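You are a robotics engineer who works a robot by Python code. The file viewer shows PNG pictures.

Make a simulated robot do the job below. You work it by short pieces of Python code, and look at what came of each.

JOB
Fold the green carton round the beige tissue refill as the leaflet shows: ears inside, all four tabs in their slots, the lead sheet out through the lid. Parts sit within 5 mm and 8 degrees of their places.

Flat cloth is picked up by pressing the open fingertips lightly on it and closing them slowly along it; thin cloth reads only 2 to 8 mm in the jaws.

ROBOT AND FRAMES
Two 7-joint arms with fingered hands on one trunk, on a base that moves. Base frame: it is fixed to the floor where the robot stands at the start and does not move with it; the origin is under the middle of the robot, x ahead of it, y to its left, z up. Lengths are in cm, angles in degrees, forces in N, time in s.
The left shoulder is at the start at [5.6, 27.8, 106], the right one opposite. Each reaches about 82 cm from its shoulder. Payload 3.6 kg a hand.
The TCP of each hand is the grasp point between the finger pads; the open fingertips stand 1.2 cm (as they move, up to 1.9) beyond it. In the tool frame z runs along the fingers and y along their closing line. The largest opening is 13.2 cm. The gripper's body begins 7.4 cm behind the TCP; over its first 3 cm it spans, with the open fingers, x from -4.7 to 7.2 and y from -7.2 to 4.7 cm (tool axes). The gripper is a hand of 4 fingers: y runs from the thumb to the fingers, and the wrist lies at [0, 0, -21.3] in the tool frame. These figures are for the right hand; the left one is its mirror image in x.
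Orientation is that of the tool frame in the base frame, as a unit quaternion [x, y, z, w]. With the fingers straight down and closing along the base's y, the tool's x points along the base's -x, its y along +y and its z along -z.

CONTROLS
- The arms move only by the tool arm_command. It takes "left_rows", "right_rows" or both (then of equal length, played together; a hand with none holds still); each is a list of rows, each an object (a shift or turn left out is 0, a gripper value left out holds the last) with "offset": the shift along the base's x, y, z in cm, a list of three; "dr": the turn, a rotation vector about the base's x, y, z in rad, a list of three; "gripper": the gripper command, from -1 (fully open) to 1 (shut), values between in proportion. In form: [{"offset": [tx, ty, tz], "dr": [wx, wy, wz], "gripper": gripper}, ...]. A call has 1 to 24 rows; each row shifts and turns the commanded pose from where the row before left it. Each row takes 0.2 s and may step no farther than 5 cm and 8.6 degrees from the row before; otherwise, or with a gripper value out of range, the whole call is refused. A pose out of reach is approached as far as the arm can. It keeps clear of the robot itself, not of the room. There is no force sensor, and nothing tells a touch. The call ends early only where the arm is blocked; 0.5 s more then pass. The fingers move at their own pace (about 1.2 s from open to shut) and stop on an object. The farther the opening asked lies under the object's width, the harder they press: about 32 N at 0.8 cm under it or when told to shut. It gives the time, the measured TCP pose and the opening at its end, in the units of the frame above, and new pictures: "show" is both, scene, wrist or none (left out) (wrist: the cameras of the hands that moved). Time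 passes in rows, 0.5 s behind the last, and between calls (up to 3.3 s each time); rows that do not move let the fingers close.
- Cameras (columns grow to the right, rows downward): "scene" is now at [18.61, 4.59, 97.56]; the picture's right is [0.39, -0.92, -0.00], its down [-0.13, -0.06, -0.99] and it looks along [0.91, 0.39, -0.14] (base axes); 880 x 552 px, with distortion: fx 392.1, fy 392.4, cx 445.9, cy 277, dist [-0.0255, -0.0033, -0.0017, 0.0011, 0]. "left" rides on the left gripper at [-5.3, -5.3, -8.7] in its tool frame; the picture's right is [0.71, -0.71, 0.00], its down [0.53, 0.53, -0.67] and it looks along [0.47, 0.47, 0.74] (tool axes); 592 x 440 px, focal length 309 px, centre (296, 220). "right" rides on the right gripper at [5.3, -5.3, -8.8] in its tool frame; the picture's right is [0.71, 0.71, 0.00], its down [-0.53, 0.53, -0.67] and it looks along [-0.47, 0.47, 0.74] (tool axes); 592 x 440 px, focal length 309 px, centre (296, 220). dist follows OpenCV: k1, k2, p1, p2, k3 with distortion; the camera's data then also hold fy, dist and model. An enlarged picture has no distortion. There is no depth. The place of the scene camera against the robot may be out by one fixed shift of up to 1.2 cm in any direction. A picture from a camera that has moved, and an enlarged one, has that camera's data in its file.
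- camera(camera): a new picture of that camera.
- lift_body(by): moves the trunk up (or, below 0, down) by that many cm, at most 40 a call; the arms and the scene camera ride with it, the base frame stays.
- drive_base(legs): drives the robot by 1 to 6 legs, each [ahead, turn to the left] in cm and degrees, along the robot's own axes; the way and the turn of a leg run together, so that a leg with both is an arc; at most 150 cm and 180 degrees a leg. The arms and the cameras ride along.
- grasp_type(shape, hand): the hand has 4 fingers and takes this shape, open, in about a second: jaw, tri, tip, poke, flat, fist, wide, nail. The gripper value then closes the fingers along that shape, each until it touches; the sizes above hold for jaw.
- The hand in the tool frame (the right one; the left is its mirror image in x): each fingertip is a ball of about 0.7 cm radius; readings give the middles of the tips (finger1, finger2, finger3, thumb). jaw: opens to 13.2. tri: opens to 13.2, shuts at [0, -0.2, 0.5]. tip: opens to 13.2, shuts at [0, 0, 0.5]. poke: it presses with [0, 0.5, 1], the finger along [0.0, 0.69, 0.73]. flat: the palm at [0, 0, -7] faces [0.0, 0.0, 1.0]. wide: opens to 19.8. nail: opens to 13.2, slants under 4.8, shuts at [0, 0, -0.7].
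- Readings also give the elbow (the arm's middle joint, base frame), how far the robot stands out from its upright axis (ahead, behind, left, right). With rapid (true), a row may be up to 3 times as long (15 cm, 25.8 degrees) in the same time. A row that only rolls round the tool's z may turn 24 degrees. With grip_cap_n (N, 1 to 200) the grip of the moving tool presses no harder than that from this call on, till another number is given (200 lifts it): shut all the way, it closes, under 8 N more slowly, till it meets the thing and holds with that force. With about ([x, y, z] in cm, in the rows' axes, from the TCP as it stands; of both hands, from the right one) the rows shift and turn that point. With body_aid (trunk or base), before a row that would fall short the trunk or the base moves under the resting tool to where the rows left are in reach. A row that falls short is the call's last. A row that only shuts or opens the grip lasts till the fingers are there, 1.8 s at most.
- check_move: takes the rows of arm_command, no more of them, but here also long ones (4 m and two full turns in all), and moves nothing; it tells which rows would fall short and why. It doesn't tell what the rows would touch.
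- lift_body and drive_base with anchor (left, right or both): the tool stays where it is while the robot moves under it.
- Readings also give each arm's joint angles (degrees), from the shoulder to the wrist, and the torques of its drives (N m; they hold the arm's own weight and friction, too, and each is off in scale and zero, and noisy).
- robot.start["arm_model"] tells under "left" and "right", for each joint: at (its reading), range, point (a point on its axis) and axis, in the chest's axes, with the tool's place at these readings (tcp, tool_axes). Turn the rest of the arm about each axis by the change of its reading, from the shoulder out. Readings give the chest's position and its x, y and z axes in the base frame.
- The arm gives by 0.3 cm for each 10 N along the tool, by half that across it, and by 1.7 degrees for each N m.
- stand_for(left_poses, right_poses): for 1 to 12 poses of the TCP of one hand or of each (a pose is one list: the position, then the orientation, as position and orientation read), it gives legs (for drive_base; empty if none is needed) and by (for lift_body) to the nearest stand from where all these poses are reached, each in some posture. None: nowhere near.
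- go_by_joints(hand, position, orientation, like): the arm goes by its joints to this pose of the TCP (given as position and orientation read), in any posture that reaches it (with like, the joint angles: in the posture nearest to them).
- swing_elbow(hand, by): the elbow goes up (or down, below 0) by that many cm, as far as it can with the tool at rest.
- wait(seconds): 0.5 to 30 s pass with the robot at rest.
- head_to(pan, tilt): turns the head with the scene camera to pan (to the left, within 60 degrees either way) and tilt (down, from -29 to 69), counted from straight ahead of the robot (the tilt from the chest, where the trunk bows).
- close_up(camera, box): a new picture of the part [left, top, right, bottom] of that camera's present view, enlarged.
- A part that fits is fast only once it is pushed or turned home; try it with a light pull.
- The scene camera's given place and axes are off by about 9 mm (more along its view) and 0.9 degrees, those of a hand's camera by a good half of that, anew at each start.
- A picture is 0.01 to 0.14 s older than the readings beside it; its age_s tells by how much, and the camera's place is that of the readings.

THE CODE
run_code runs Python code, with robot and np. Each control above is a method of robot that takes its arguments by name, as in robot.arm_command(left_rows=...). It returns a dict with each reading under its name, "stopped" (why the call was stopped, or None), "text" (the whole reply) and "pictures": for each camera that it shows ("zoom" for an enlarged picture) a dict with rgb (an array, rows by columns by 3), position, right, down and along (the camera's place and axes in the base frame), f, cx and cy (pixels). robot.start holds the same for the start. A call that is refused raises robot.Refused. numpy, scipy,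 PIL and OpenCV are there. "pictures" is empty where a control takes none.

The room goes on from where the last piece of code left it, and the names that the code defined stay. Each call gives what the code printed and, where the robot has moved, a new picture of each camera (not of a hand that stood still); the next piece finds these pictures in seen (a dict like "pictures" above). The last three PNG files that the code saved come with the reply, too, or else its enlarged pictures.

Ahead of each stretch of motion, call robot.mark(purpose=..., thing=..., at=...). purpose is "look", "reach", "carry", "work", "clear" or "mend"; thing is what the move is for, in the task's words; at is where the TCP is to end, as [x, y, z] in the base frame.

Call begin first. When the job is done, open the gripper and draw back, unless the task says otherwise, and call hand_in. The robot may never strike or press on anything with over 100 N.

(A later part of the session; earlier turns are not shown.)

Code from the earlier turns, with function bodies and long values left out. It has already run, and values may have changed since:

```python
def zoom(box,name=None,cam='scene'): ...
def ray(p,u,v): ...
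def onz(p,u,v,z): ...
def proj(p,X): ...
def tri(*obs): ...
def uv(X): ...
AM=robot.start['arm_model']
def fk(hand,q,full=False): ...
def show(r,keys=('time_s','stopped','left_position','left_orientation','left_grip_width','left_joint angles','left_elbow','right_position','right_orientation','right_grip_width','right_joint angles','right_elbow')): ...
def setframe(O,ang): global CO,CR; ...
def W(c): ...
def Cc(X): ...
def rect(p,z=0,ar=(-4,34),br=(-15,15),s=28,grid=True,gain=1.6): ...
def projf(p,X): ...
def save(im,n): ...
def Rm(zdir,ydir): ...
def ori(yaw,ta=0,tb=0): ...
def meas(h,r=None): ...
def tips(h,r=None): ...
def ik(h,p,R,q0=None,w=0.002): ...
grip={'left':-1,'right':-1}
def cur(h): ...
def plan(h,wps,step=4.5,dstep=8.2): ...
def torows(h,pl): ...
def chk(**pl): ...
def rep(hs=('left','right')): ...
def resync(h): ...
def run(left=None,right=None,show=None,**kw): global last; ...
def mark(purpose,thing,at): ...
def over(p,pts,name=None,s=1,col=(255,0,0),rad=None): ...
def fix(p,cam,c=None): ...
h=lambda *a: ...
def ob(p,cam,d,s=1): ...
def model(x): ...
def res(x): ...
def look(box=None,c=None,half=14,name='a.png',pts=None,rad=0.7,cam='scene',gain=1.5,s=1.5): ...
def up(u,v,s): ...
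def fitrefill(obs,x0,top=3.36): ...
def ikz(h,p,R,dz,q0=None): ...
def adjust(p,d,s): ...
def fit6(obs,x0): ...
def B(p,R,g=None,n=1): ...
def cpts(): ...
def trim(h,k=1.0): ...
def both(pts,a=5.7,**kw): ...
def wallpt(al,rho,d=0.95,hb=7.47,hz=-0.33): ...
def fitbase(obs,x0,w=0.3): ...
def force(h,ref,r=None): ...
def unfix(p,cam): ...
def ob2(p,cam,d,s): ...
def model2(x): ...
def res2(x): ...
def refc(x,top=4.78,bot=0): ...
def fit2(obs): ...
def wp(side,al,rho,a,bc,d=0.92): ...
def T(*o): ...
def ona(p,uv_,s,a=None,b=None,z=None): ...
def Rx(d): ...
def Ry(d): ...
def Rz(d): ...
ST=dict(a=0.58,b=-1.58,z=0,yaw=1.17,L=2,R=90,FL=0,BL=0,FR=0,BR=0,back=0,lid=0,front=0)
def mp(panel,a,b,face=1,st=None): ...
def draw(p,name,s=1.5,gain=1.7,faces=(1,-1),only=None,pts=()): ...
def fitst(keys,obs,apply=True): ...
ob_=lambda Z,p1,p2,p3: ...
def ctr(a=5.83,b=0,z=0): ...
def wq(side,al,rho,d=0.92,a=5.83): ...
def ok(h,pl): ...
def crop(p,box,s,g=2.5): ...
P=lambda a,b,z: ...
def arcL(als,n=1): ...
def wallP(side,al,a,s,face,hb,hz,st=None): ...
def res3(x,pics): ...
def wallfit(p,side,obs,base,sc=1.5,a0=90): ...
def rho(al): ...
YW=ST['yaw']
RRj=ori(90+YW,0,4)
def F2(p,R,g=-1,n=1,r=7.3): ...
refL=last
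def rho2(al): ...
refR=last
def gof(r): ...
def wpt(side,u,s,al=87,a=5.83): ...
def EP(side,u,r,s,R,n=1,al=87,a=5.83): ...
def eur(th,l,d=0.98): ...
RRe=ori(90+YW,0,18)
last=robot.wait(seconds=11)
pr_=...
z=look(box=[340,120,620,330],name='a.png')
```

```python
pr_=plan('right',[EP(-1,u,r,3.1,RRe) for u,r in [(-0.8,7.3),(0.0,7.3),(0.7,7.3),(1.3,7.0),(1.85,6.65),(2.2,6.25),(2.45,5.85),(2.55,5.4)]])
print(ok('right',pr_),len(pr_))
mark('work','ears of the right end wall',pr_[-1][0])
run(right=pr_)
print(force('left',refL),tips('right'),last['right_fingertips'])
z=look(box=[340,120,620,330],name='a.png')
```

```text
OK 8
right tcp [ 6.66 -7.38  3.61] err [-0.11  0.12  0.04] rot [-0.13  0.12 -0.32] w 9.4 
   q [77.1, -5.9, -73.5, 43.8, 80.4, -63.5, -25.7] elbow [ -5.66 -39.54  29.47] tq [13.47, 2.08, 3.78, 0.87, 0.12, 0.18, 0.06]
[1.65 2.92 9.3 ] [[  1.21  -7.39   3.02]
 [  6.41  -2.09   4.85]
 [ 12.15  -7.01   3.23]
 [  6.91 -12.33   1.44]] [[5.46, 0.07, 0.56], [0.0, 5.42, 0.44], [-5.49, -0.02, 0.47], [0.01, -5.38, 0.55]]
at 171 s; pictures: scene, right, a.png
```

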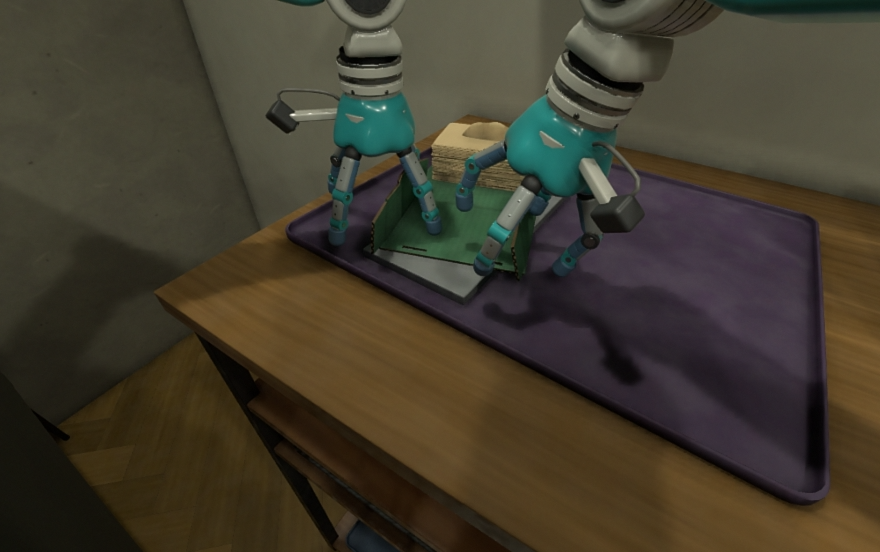

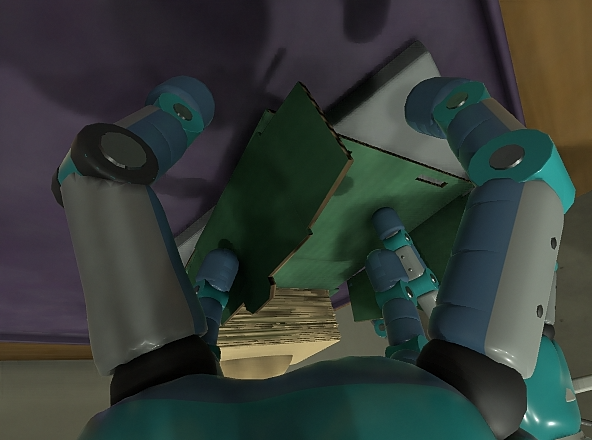

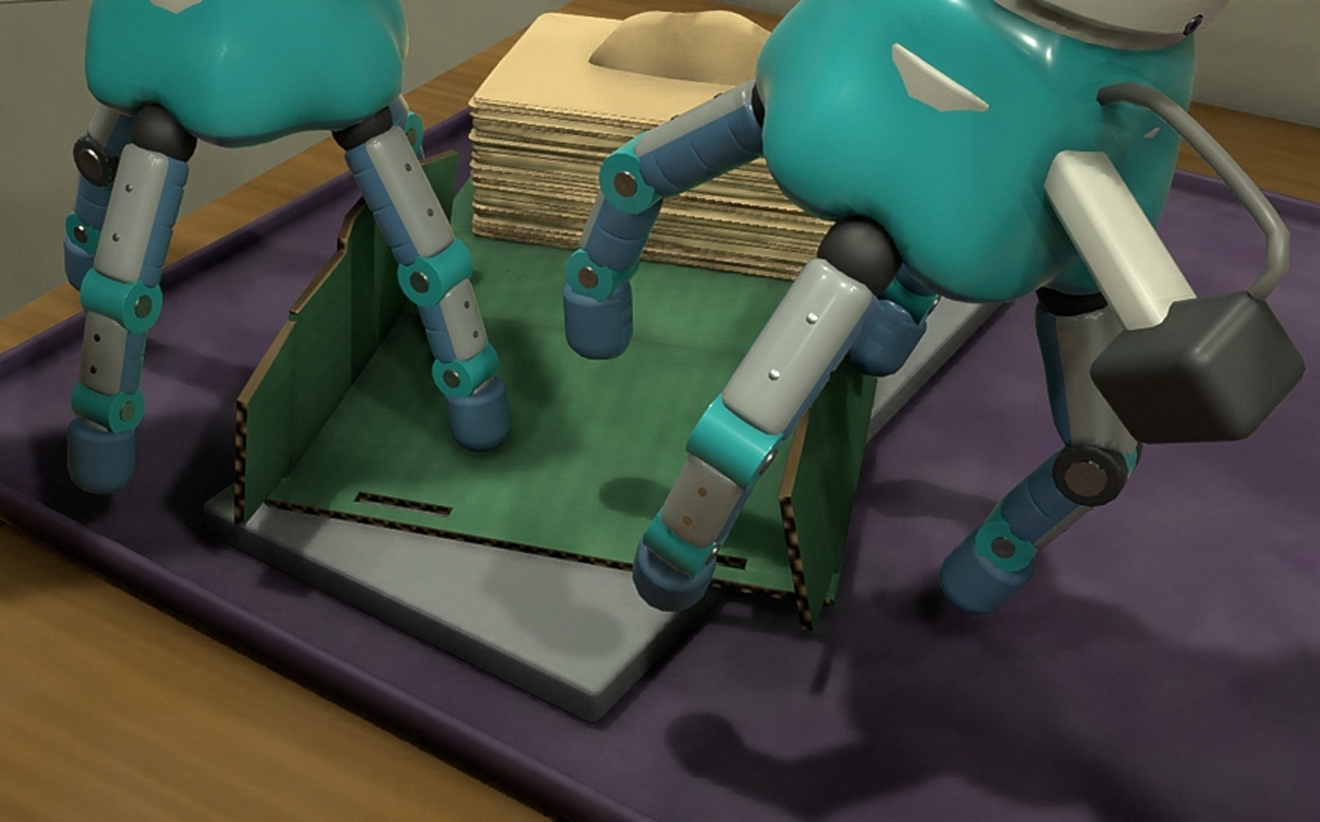

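```python
obs=[(z,('base',0.9,5.3,1),(358,492),1.5),(z,('base',0.52,5.3,1),(354,501),1.5),(z,('base',0.9,2.65,1),(453,507),1.5),(z,('base',0.52,2.65,1),(449,516),1.5),(z,('base',0.9,-5.3,1),(747,557),1.5),(z,('base',0,7.6,1),(265,500),1.5),
 (z,('FR',-1.9,-12.06,-1),(791,496),1.5),(z,('FR',-1.9,-8.19,-1),(813,630),1.5),(z,('FL',-1.9,12.06,1),(246,403),1.5),(z,('FL',-1.9,8.19,1),(244,522),1.5),(z,('L',0.96,12.95,1),(299,313),1.5)]
ST['yaw']=25
fitst(['a','b','yaw','R','L','FR'],obs)
p=look(box=[220,40,720,352]); draw(p,'b.png',faces=(1,))
pl=look(box=[0,0,592,440],cam='left',name='c.png')
```

```text
res [ 0.9 -0.5  0.2 -1.2 -0.8  0.3 -1.  -0.3 -1.5  1.   2.  -2.6  0.   0.2
  0.  -0.4  1.8  0.3  0.9  2.3 -2.5  1.8]
{'a': 3.5, 'b': -2.26, 'yaw': 19.62, 'R': 104.59, 'L': 98.28, 'FR': 4.13}
at 171 s; pictures: a.png, b.png, c.png
```

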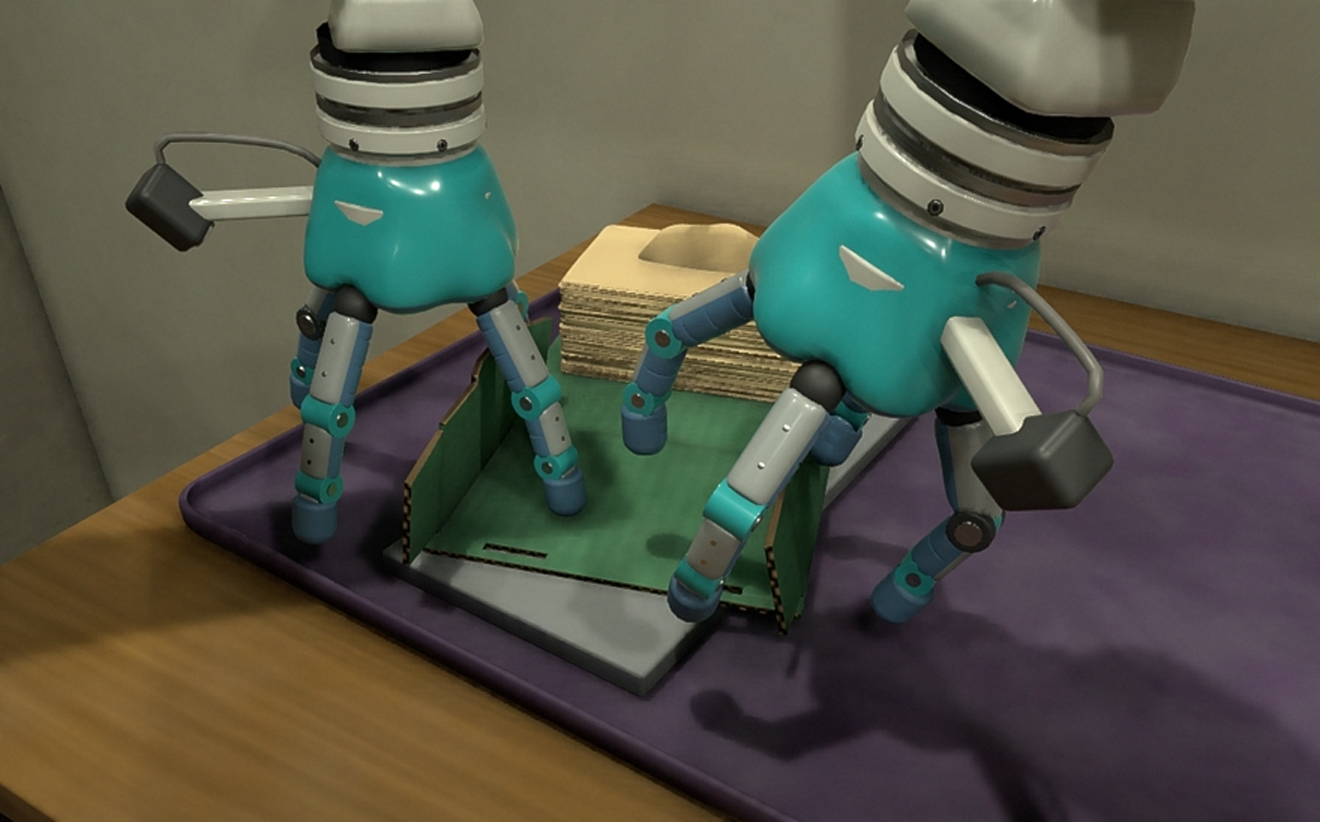

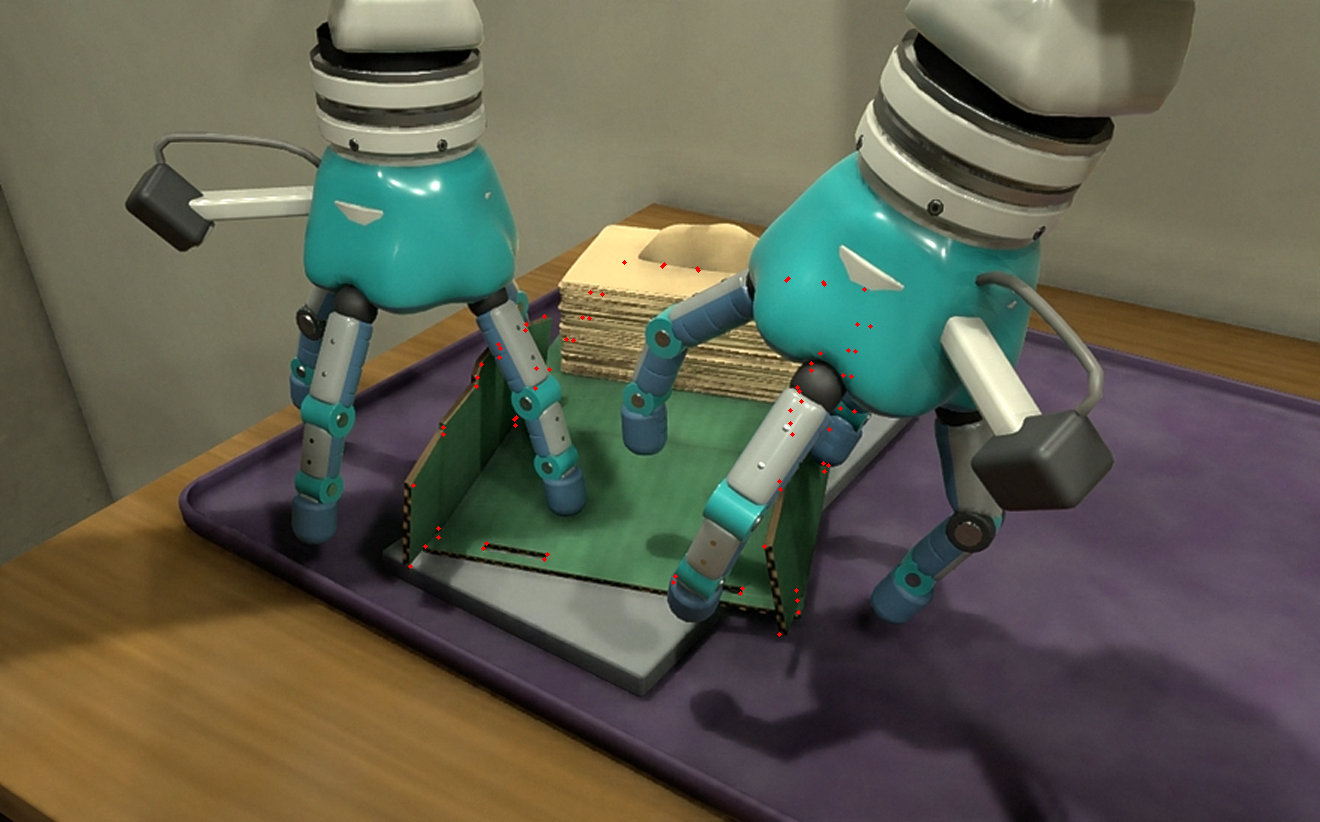

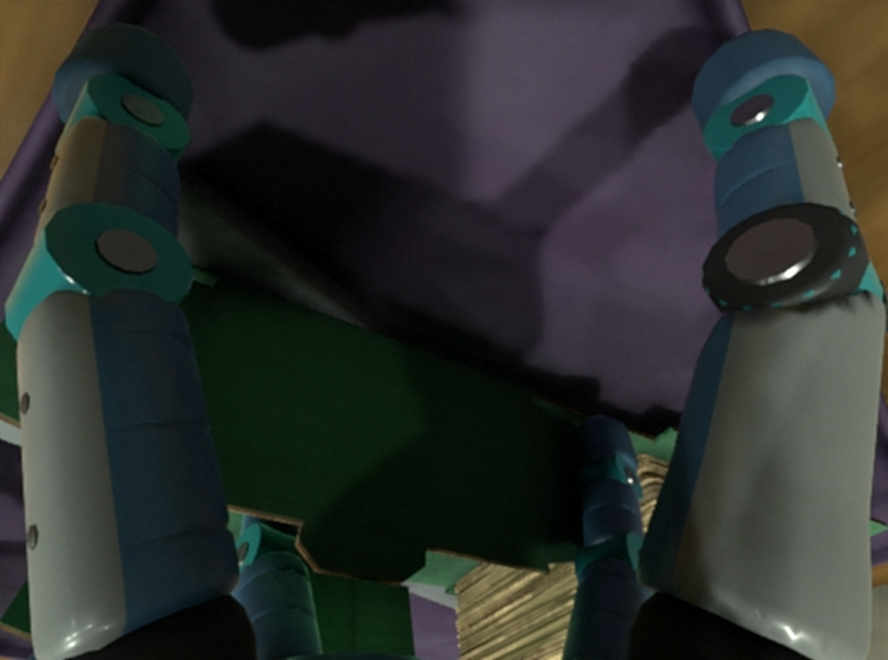

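```python
rep(); print(tips('left'),last['left_fingertips'])
def lim(a,z,tb=14,yaw=90):
    R=ori(yaw,0,tb); lo,hi=-14,-4
    for i in range(7):
        m=(lo+hi)/2
        if ok('right',plan('right',[((a,-14,z),R),((a,m,z),R)]))=='OK': lo=m
        else: hi=m
    return round(lo,2), round(lo-21.3*np.sin(np.radians(tb)),2)
for a in (2,4,6,8,10): print(a,[lim(a,z) for z in (1.4,3.0)])
print(AM['left']['range'],AM['right']['range'])
```

```text
left tcp [5.96 9.14 1.08] err [0.06 0.23 0.32] rot [-0.96 -0.53  0.55] w 13.15 
   q [56.9, 56.6, -70.8, 90.2, -105.3, 75.3, 133.9] elbow [-17.04  23.89  30.91] tq [8.9, 3.06, 3.31, 1.83, 0.67, -0.03, -0.11]
right tcp [ 6.66 -7.38  3.61] err [-0.11  0.12  0.04] rot [-0.13  0.12 -0.32] w 9.4 
   q [77.1, -5.9, -73.5, 43.8, 80.4, -63.5, -25.7] elbow [ -5.66 -39.54  29.47] tq [13.47, 2.08, 3.78, 0.87, 0.12, 0.18, 0.06]
[[-1.39  8.66  0.33]
 [ 6.34  2.07  0.18]
 [13.18  9.64  0.64]
 [ 5.52 16.39  0.8 ]] [[-7.37, 0.04, 0.67], [-0.07, 7.11, 0.65], [7.23, -0.03, 0.52], [0.01, -7.25, 0.53]]
2 [(-7.05, np.float64(-12.2)), (-6.58, np.float64(-11.73))]
4 [(-7.52, np.float64(-12.67)), (-7.28, np.float64(-12.43))]
6 [(-8.45, np.float64(-13.61)), (-7.98, np.float64(-13.14))]
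8 [(-9.47, np.float64(-14.62)), (-9.16, np.float64(-14.31))]
10 [(-10.8, np.float64(-15.95)), (-10.33, np.float64(-15.48))]
[[-66.0, 170.0], [-23.0, 147.0], [-147.0, 147.0], [2.0, 144.0], [-164.0, 164.0], [-115.0, 115.0], [-172.0, 172.0]] [[-66.0, 170.0], [-23.0, 147.0], [-147.0, 147.0], [2.0, 144.0], [-164.0, 164.0], [-115.0, 115.0], [-172.0, 172.0]]
at 171 s; pictures: scene
```

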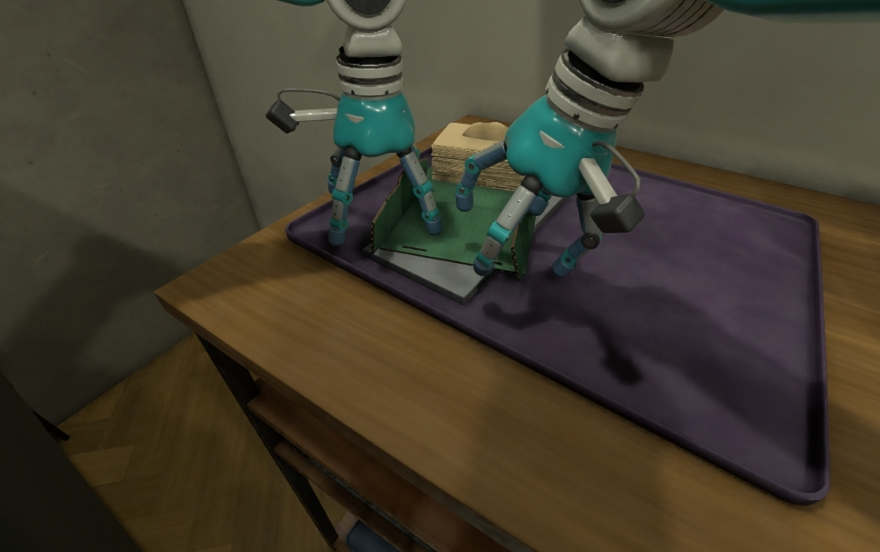

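```python
def oriC(yaw,ta=0,tb=0,y=None): return Rz(ST['yaw'] if y is None else y)@ori(yaw,ta,tb)
pL,RL0=cur('left'); piv=pL+RL0@np.array([0,7.3,0.5])
RLc=oriC(270,0,-4)
pl_=plan('left',[F2(piv+[0,0,0.5],Rz(4)@RL0),F2(piv+[0,0,1.5],Rz(8)@RL0),EP(1,-1.9,6.0,1.5,RLc),EP(1,-1.8,4.8,1.3,RLc),EP(1,-1.7,3.8,1.1,RLc)])
RRe=ori(90,0,13)
pr_=plan('right',[((7.2,-8.9,3.6),None,None),((7.0,-10.8,3.7),None,gof(6.2)),((5.83,-13.4,3.7),RRe,gof(7.0),2)])
print(ok('left',pl_),ok('right',pr_),len(pl_),len(pr_))
mark('mend','green carton',pl_[-1][0])
run(left=pl_,right=pr_)
print(tips('left'))
z=look(box=[340,120,620,330],name='a.png'); ST.update(L=86,R=86); draw(z,'b.png',faces=(1,),pts=tips('left'))
```

```text
OK OK 6 4
left tcp [5.78 8.55 1.3 ] err [-0.06  0.02 -0.08] rot [ 0.09 -0.25  0.06] w 8.75 
   q [53.8, 58.4, -66.9, 91.3, -102.3, 72.6, 146.9] elbow [-18.38  24.75  30.54] tq [12.37, 7.59, 5.77, 1.16, 0.05, 0.01, 0.13]
right tcp [  5.85 -13.3    3.74] err [0.02 0.1  0.04] rot [ 0.37 -0.05 -0.13] w 12.53 
   q [76.4, 5.9, -78.0, 63.5, 79.2, -67.3, -13.0] elbow [ -2.87 -45.09  30.1 ] tq [14.49, 1.6, 4.83, 0.24, 0.14, 0.08, -0.04]
[[ 1.3   6.93  0.8 ]
 [ 7.3   4.33  1.12]
 [10.19 10.05  0.84]
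 [ 4.06 13.21  0.43]]
at 173 s; pictures: scene, right, left, a.png, b.png
```

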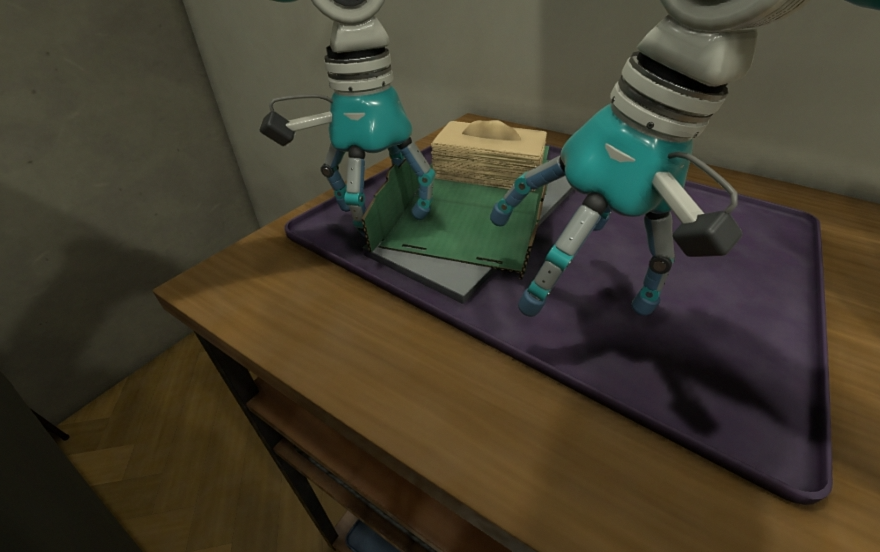

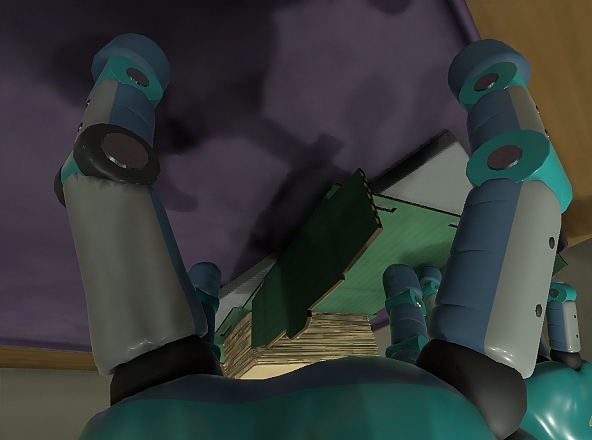

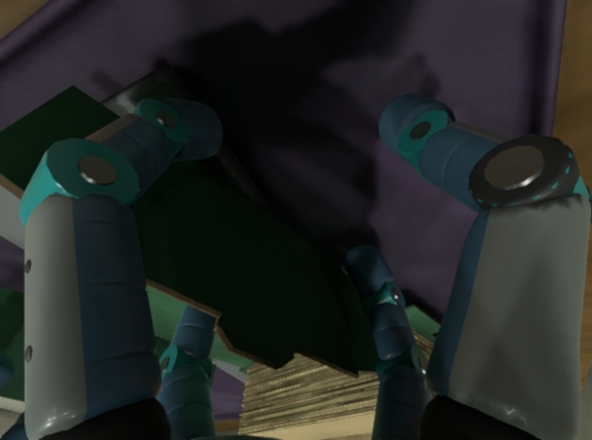

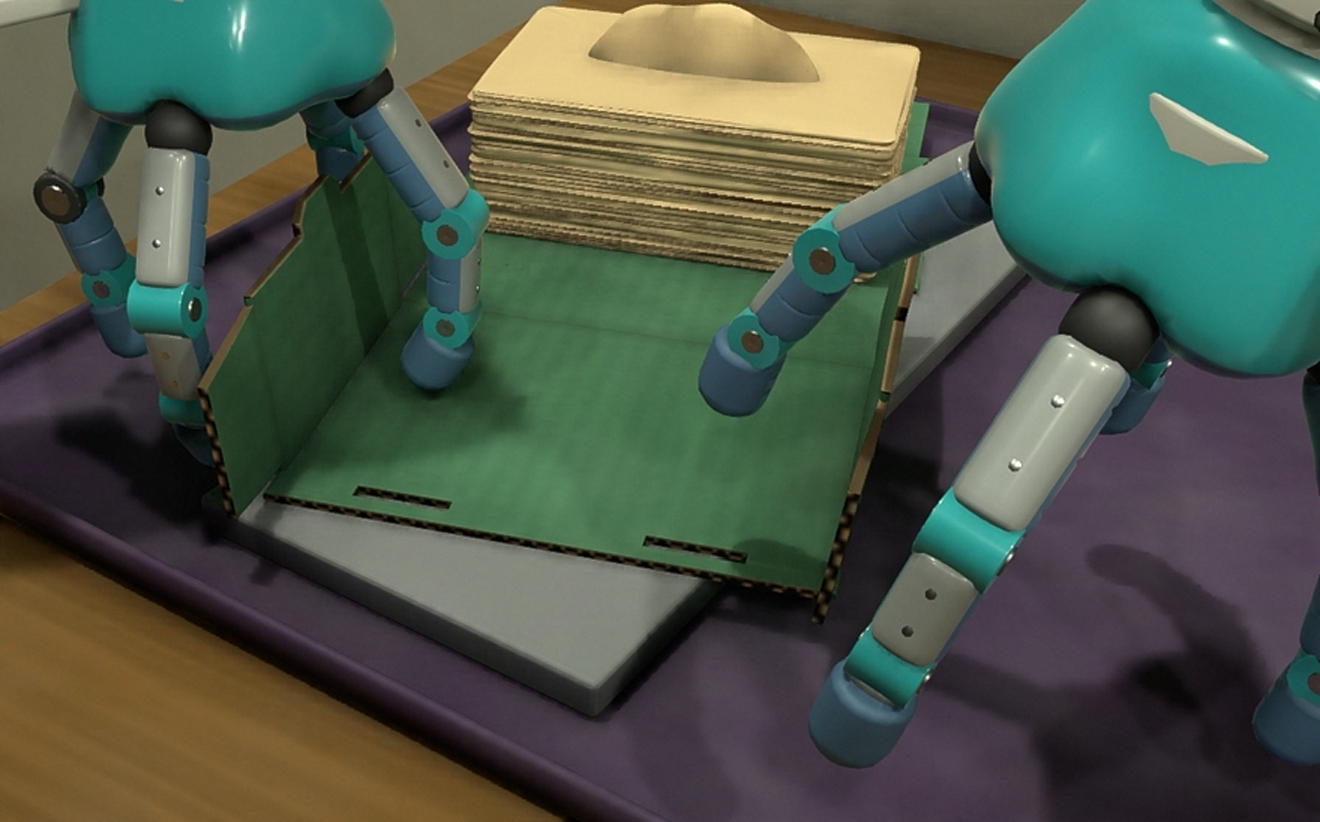

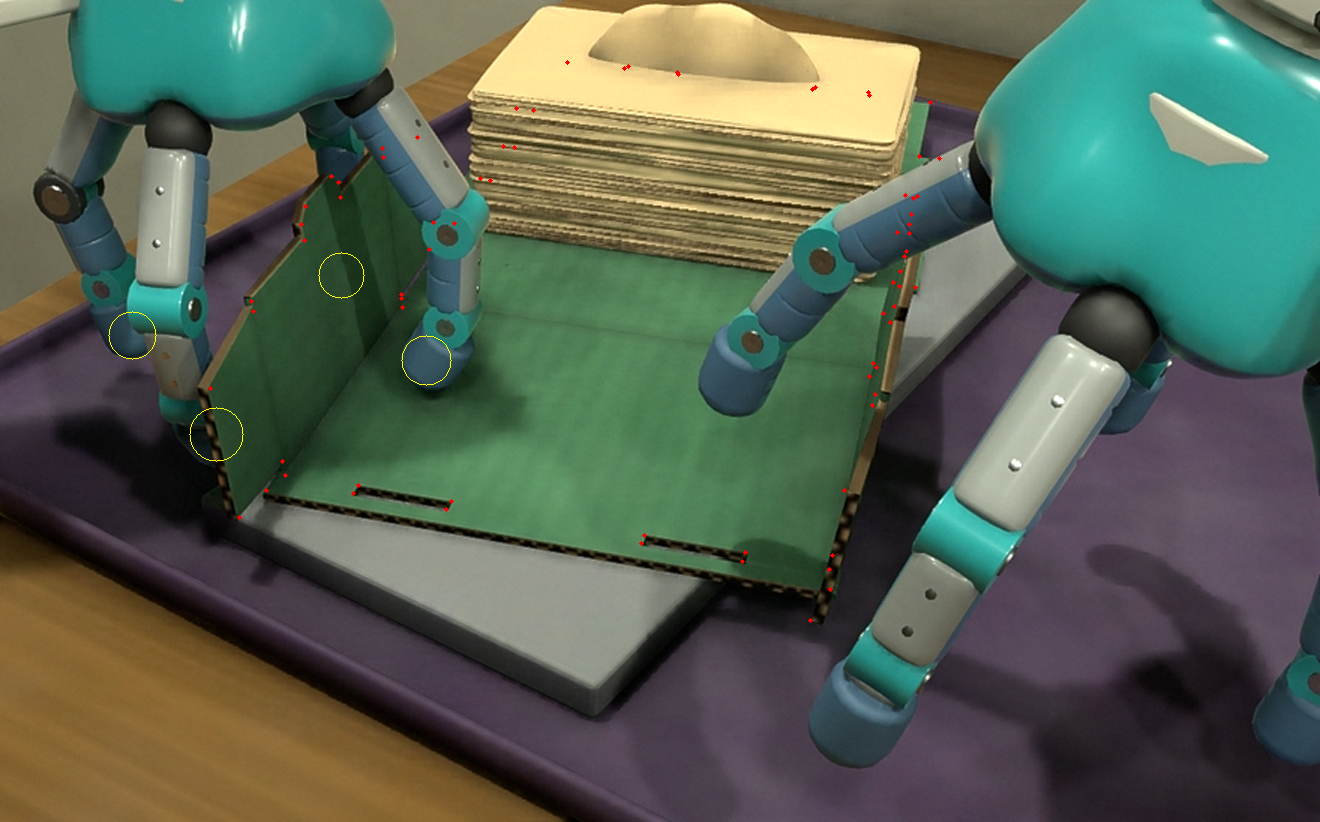

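```python
print(grip,last['left_fingertips'])
r_=robot.camera(camera='left'); print([k for k in r_.keys()]); print(r_.get('left_grip_width'),r_.get('left_fingertips'))
pl=look(box=[60,60,460,360],cam='left',name='c.png',gain=2.5)
```

```text
{'left': 0.06060606060606066, 'right': -0.9090909090909092} [[-4.77, -0.01, 0.48], [0.01, 4.47, 0.49], [4.66, 0.04, 0.49], [-0.05, -5.01, 0.52]]
['stopped', 'text', 'taken', 'pictures']
None None
at 173 s; pictures: c.png
```

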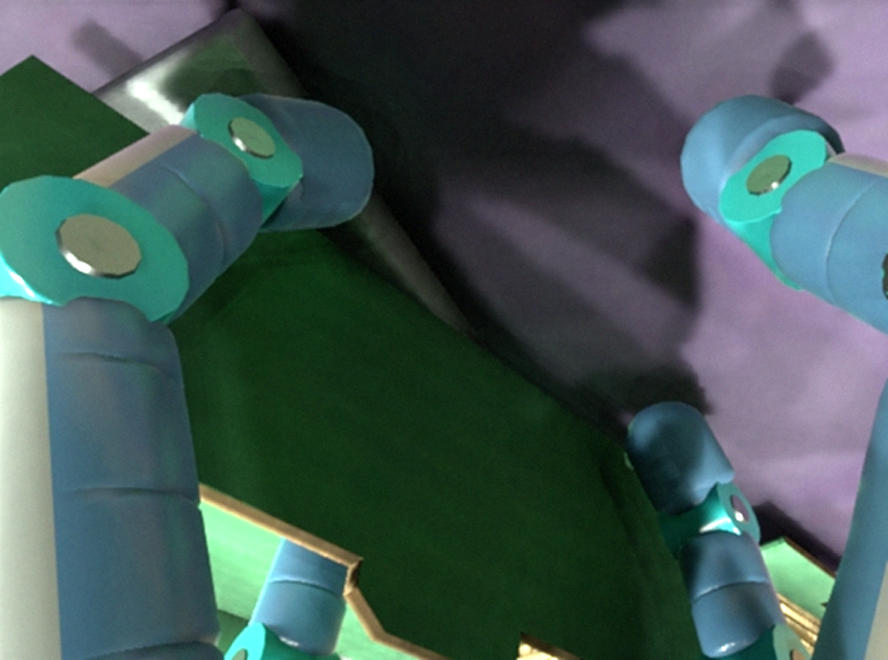

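```python
last=robot.wait(seconds=0.5); rep(); print(last['time_s'],last['left_fingertips']); print(tips('left'))
```

```text
left tcp [5.73 8.58 1.31] err [-0.11  0.04 -0.07] rot [ 0.09 -0.25 -0.05] w 6.06 
   q [53.8, 58.4, -66.9, 91.4, -102.3, 72.6, 147.0] elbow [-18.38  24.75  30.54] tq [12.69, 7.08, 5.98, 0.81, 0.13, 0.01, 0.16]
right tcp [  5.84 -13.28   3.74] err [0.01 0.12 0.04] rot [ 0.37 -0.05 -0.13] w 12.53 
   q [76.4, 5.9, -78.0, 63.4, 79.2, -67.3, -13.1] elbow [ -3.04 -45.04  30.03] tq [13.89, 2.4, 4.74, 0.65, 0.09, 0.01, -0.02]
173.3 [[-3.62, -0.08, 0.51], [-0.03, 3.57, 0.54], [3.58, -0.08, 0.56], [0.01, -3.87, 0.48]]
[[ 2.31  7.41  0.78]
 [ 6.91  5.17  1.02]
 [ 9.1   9.81  0.76]
 [ 4.46 12.19  0.56]]
at 173 s; pictures: scene, left
```

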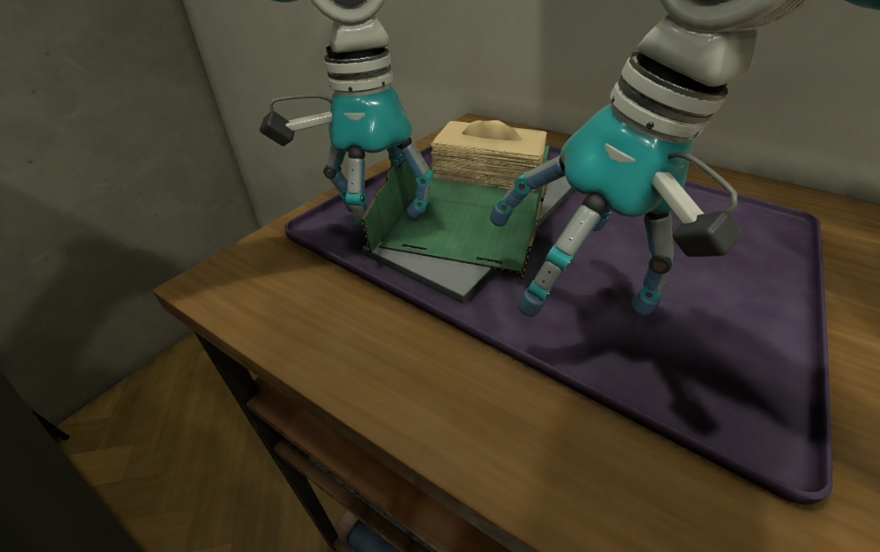

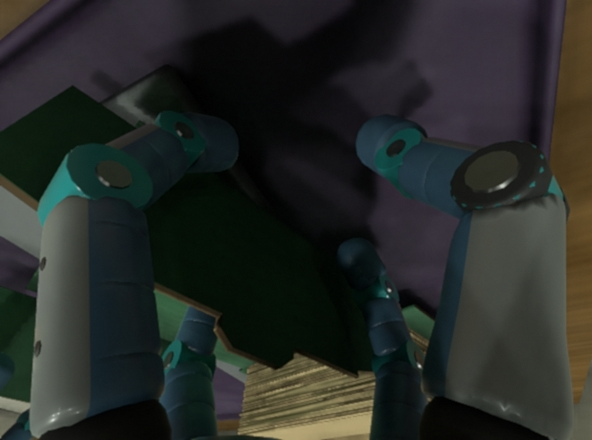

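```python
pl_=plan('left',[EP(1,-1.35,2.9,1.15,RLc),EP(1,-1.05,2.2,1.15,RLc),EP(1,-1.0,1.6,1.15,RLc),EP(1,-1.0,1.6,1.15,RLc,n=3)])
run(left=pl_,grip_cap_n=15)
print(last['left_fingertips']); print(tips('left'))
z=look(box=[340,120,620,330],name='a.png'); draw(z,'b.png',faces=(1,),pts=tips('left'))
```

```text
left tcp [5.99 7.86 1.4 ] err [-0.09 -0.02 -0.06] rot [ 0.09 -0.25  0.06] w 1.86 
   q [54.3, 57.5, -66.9, 91.1, -102.5, 73.0, 147.6] elbow [-18.41  24.37  30.14] tq [12.94, 6.31, 6.3, 1.09, 0.11, -0.01, 0.12]
[[-1.88, 0.06, 0.62], [-0.01, 1.74, 0.62], [1.88, -0.04, 0.62], [0.04, -1.58, 0.51]]
[[4.26 7.13 0.78]
 [6.58 6.19 0.9 ]
 [7.76 8.49 0.79]
 [5.51 9.33 0.78]]
at 176 s; pictures: scene, left, a.png, b.png
```

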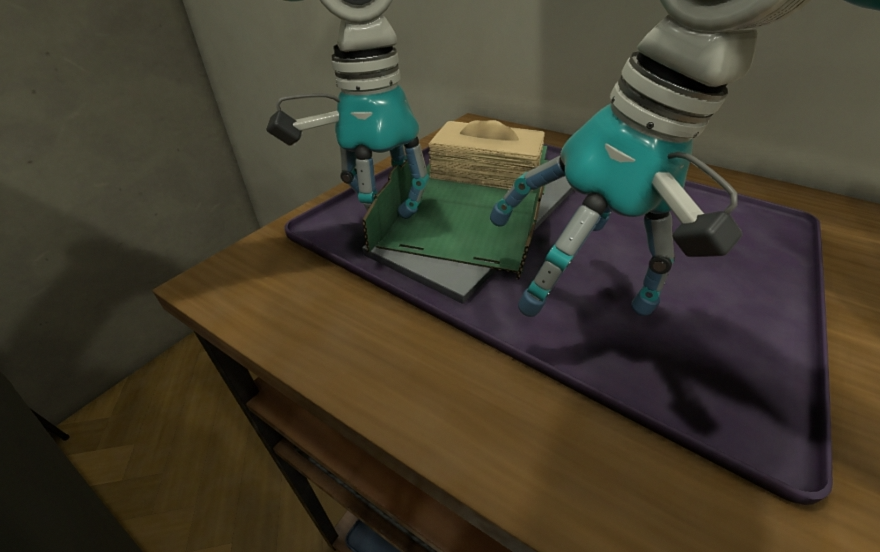

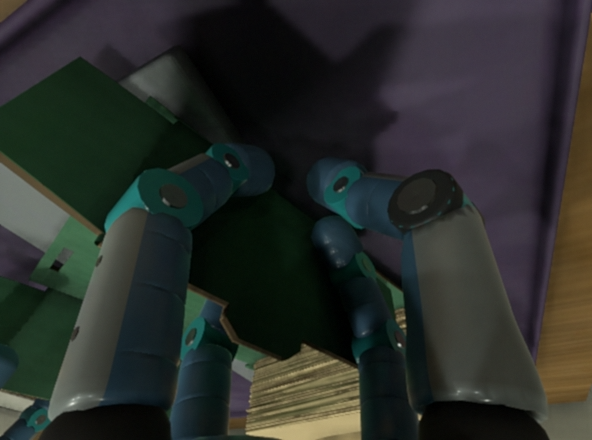

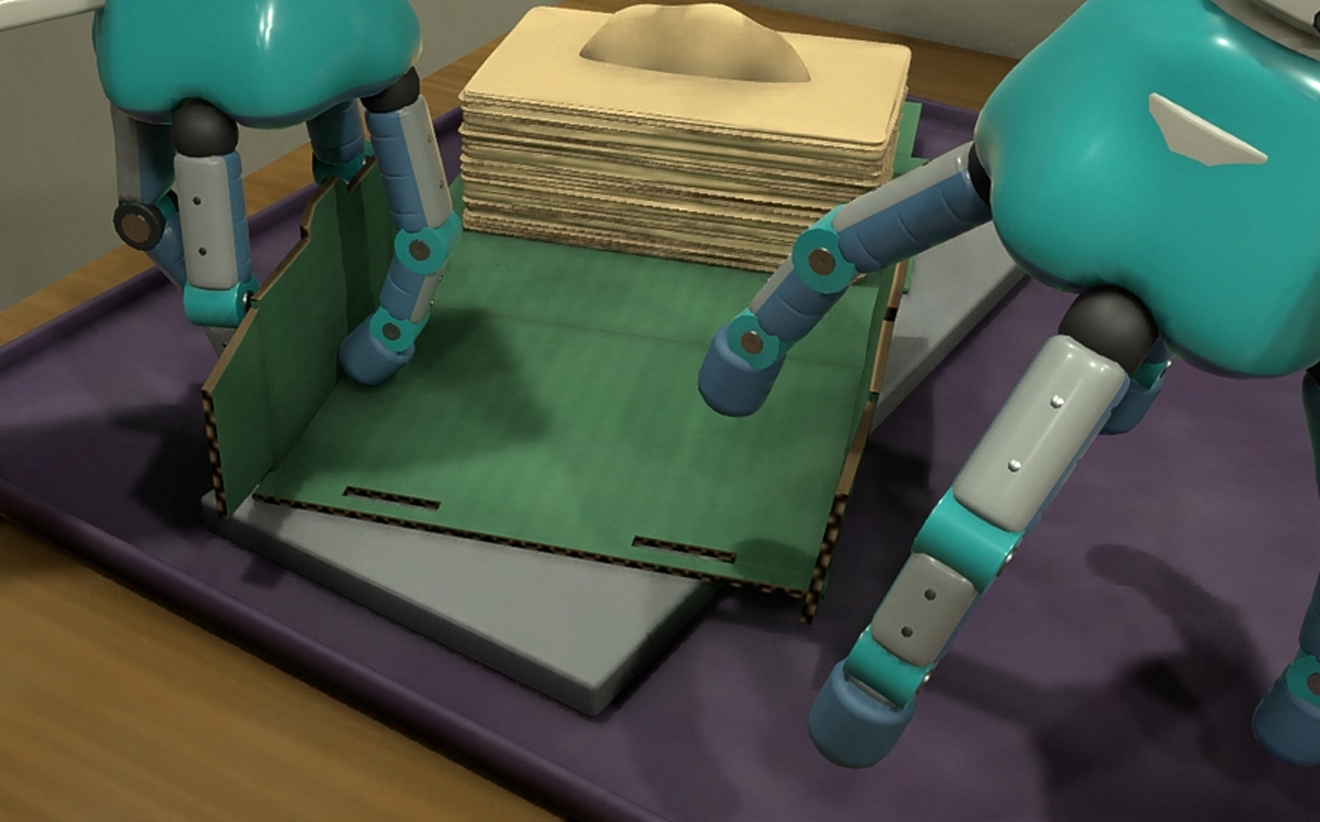

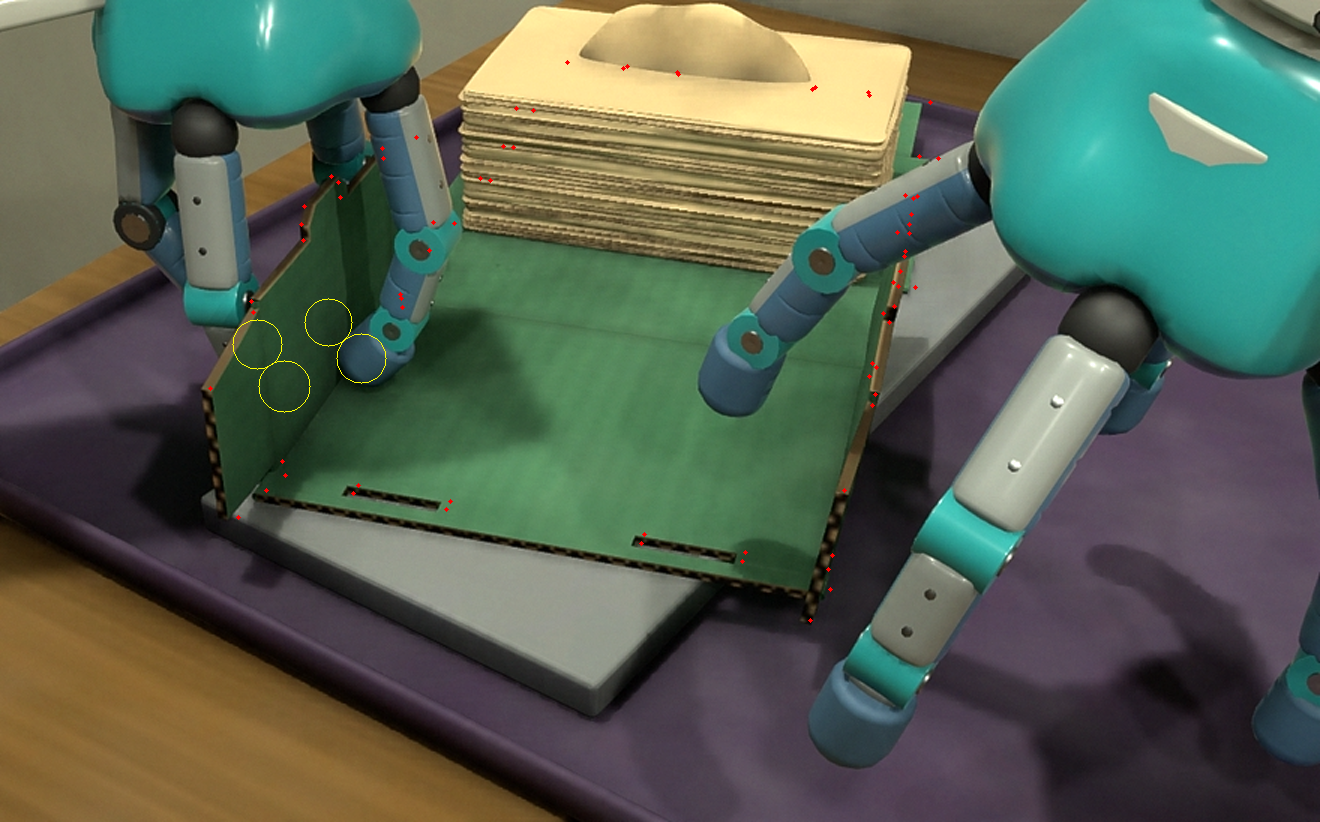

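```python
obs=[(z,('base',0.9,5.3,1),(347,487),1.5),(z,('base',0.9,2.65,1),(441,502),1.5),(z,('base',0.9,-2.65,1),(635,535),1.5),(z,('base',0.9,-5.3,1),(737,552),1.5),(z,('base',0,7.6,1),(255,492),1.5),(z,('FL',-1.9,12.06,1),(212,391),1.5),(z,('FL',-1.9,8.19,1),(226,518),1.5),(z,('FR',-1.9,-12.06,1),(836,493),1.5),(z,('FR',-1.9,-8.19,1),(803,621),1.5),(z,('lid',16.46,-8.32,1),(909,291),1.5)]
fitst(['a','b','yaw','L','R'],obs)
def moved(h,a,b,yaw):
    p,R=cur(h); loc=Rz(-ST['yaw'])@(p-[ST['a'],ST['b'],0]); return np.array([a,b,0])+Rz(yaw)@loc, Rz(yaw-ST['yaw'])@R
p1,R1=moved('left',0.0,-2.7,0.0); print(cur('left')[0],p1)
pl_=plan('left',[(None,None,gof(1.3),2),(p1,R1,None,10)])
mark('mend','green carton',p1)
run(left=pl_)
print(last['left_fingertips'])
ST.update(a=0,b=-2.7,yaw=0)
z=look(box=[340,120,620,330],name='a.png'); draw(z,'b.png',faces=(1,),pts=tips('left'))
```

```text
res [ 0.7 -0.4  0.   0.4 -0.3  0.9 -1.2  1.2  0.8 -0.6 -0.4  0.1  2.6  0.8
  0.3 -0.2 -1.8  0.4 -0.6 -1.9]
{'a': 3.29, 'b': -2.1, 'yaw': 19.59, 'L': 90.27, 'R': 85.06}
[6.07 7.88 1.46] [5.97 5.78 1.46]
left tcp [5.83 5.74 1.55] err [-0.13 -0.04  0.09] rot [0.19 0.14 0.14] w 1.47 
   q [56.0, 55.3, -68.5, 91.1, -101.7, 74.2, 130.6] elbow [-17.15  23.37  30.22] tq [13.25, 6.41, 5.89, 1.22, 0.13, -0.01, 0.1]
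[[-0.39, -0.01, 0.08], [-0.05, 1.19, 0.44], [0.46, -0.01, -0.05], [0.02, -0.83, 0.19]]
at 179 s; pictures: scene, left, a.png, b.png
```

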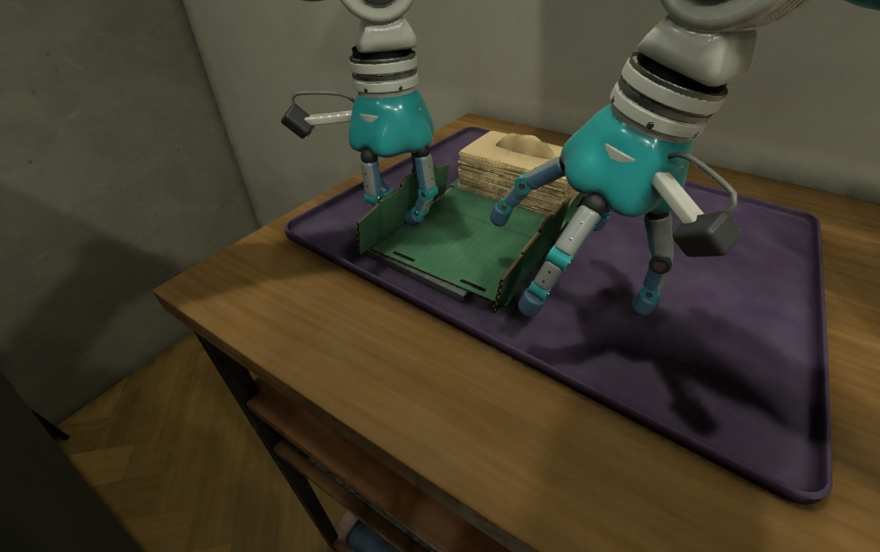

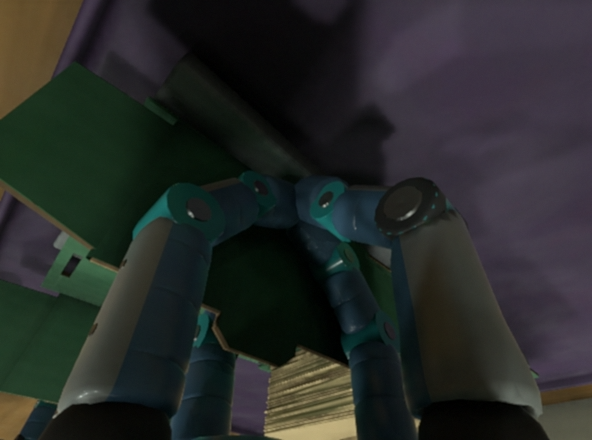

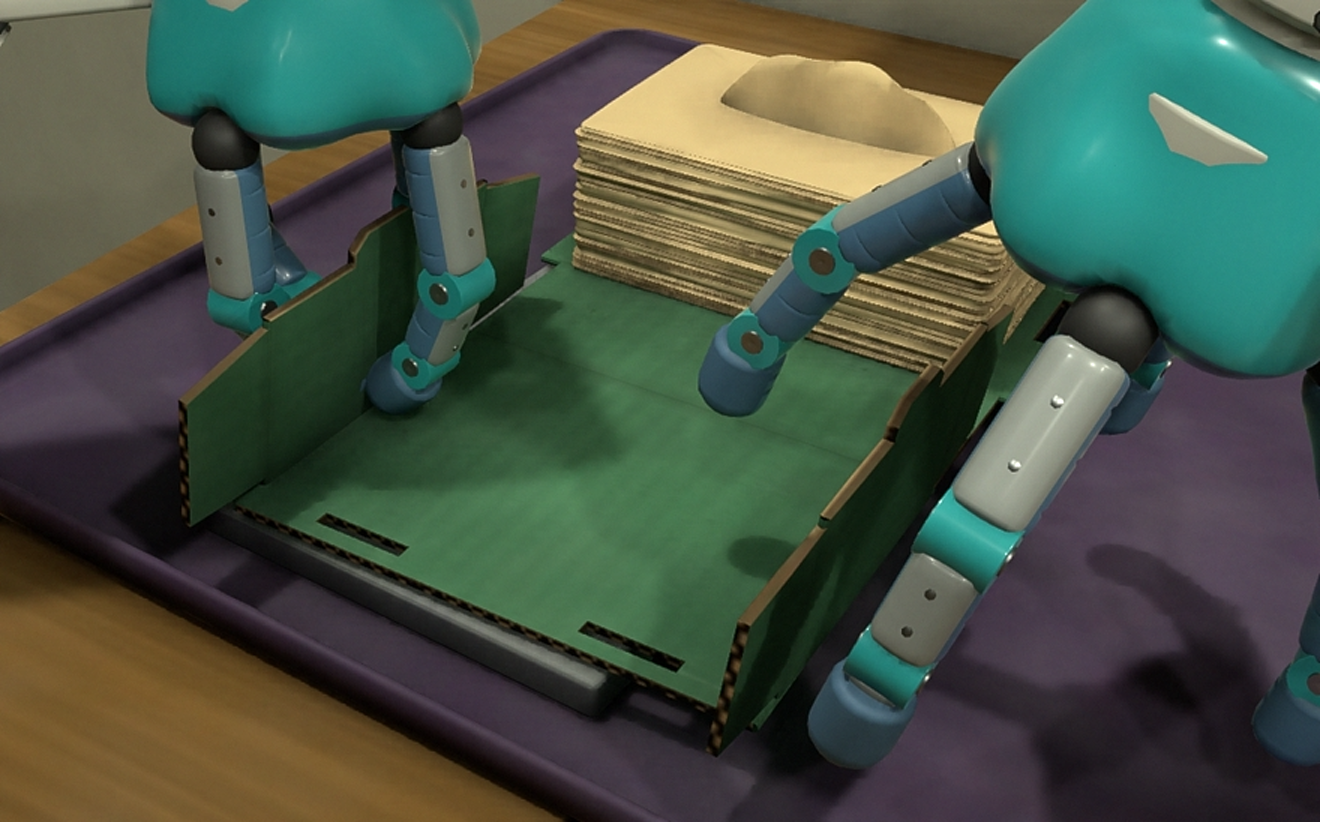

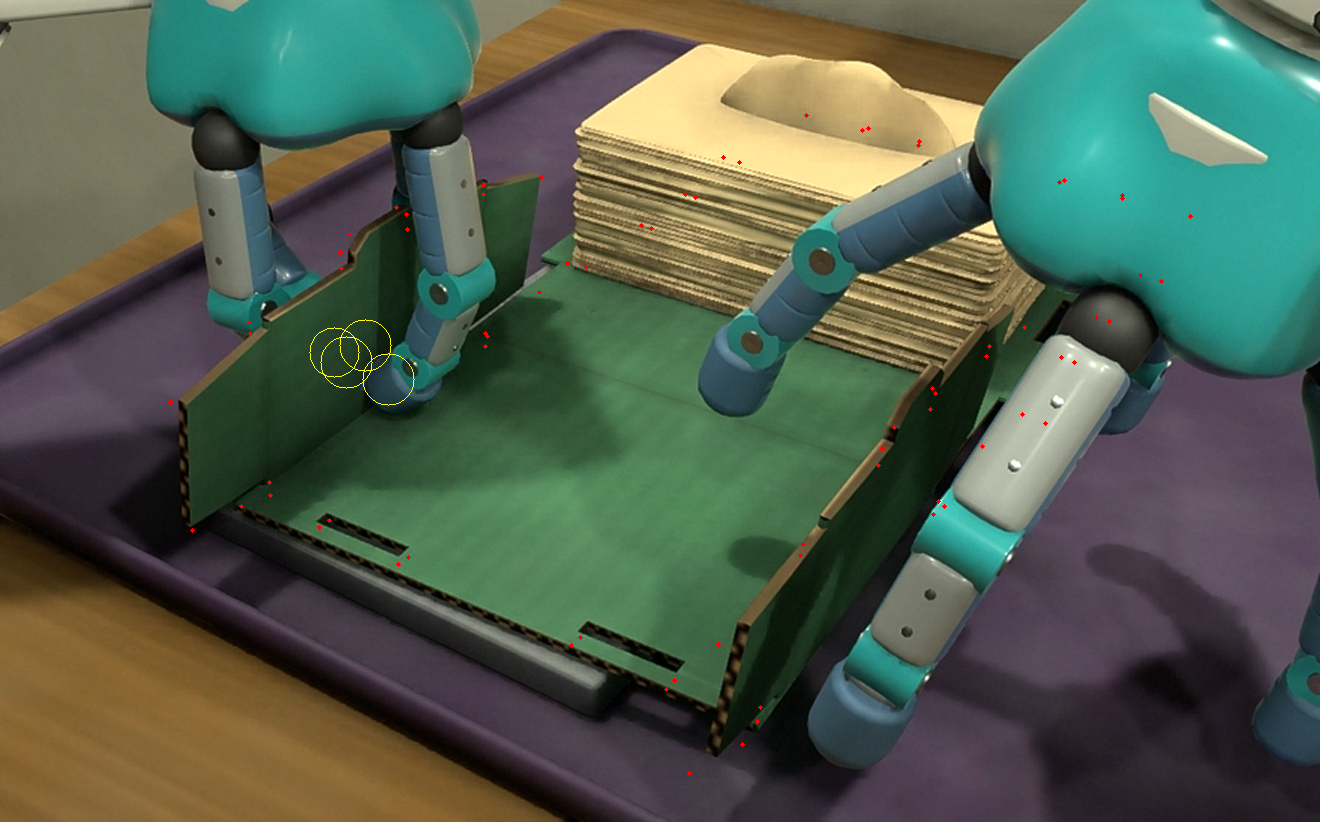

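```python
obs=[(z,('base',0.9,5.3,1),(326,513),1.5),(z,('base',0.9,2.65,1),(409,547),1.5),(z,('base',0.9,-2.65,1),(586,621),1.5),(z,('base',0.9,-5.3,1),(685,663),1.5),(z,('base',0,7.6,1),(235,503),1.5),(z,('FL',-1.9,12.06,1),(188,404),1.5),(z,('FL',-1.9,8.19,1),(191,526),1.5),(z,('FR',-1.9,-12.06,1),(736,623),1.5),(z,('FR',-1.9,-8.19,1),(708,750),1.5),(z,('lid',16.46,8.32,1),(542,257),1.5),(z,('BL',13.6,12.06,1),(539,177),1.5),(z,('R',0.96,-12.95,1),(818,517),1.5)]
fitst(['a','b','yaw','L','R','FR'],obs)
draw(z,'b.png',faces=(1,))
```

```text
res [ 1.1  0.6 -0.1  0.3 -0.5 -0.4 -2.4 -2.   2.5 -0.2  0.5  2.5  2.3  1.8
  1.6 -0.5 -1.6  0.2  1.  -1.7 -2.3 -1.1 -1.8  1.9]
{'a': 0.45, 'b': -2.52, 'yaw': 2.77, 'L': 97.53, 'R': 84.32, 'FR': 3.4}
at 179 s; pictures: b.png
```

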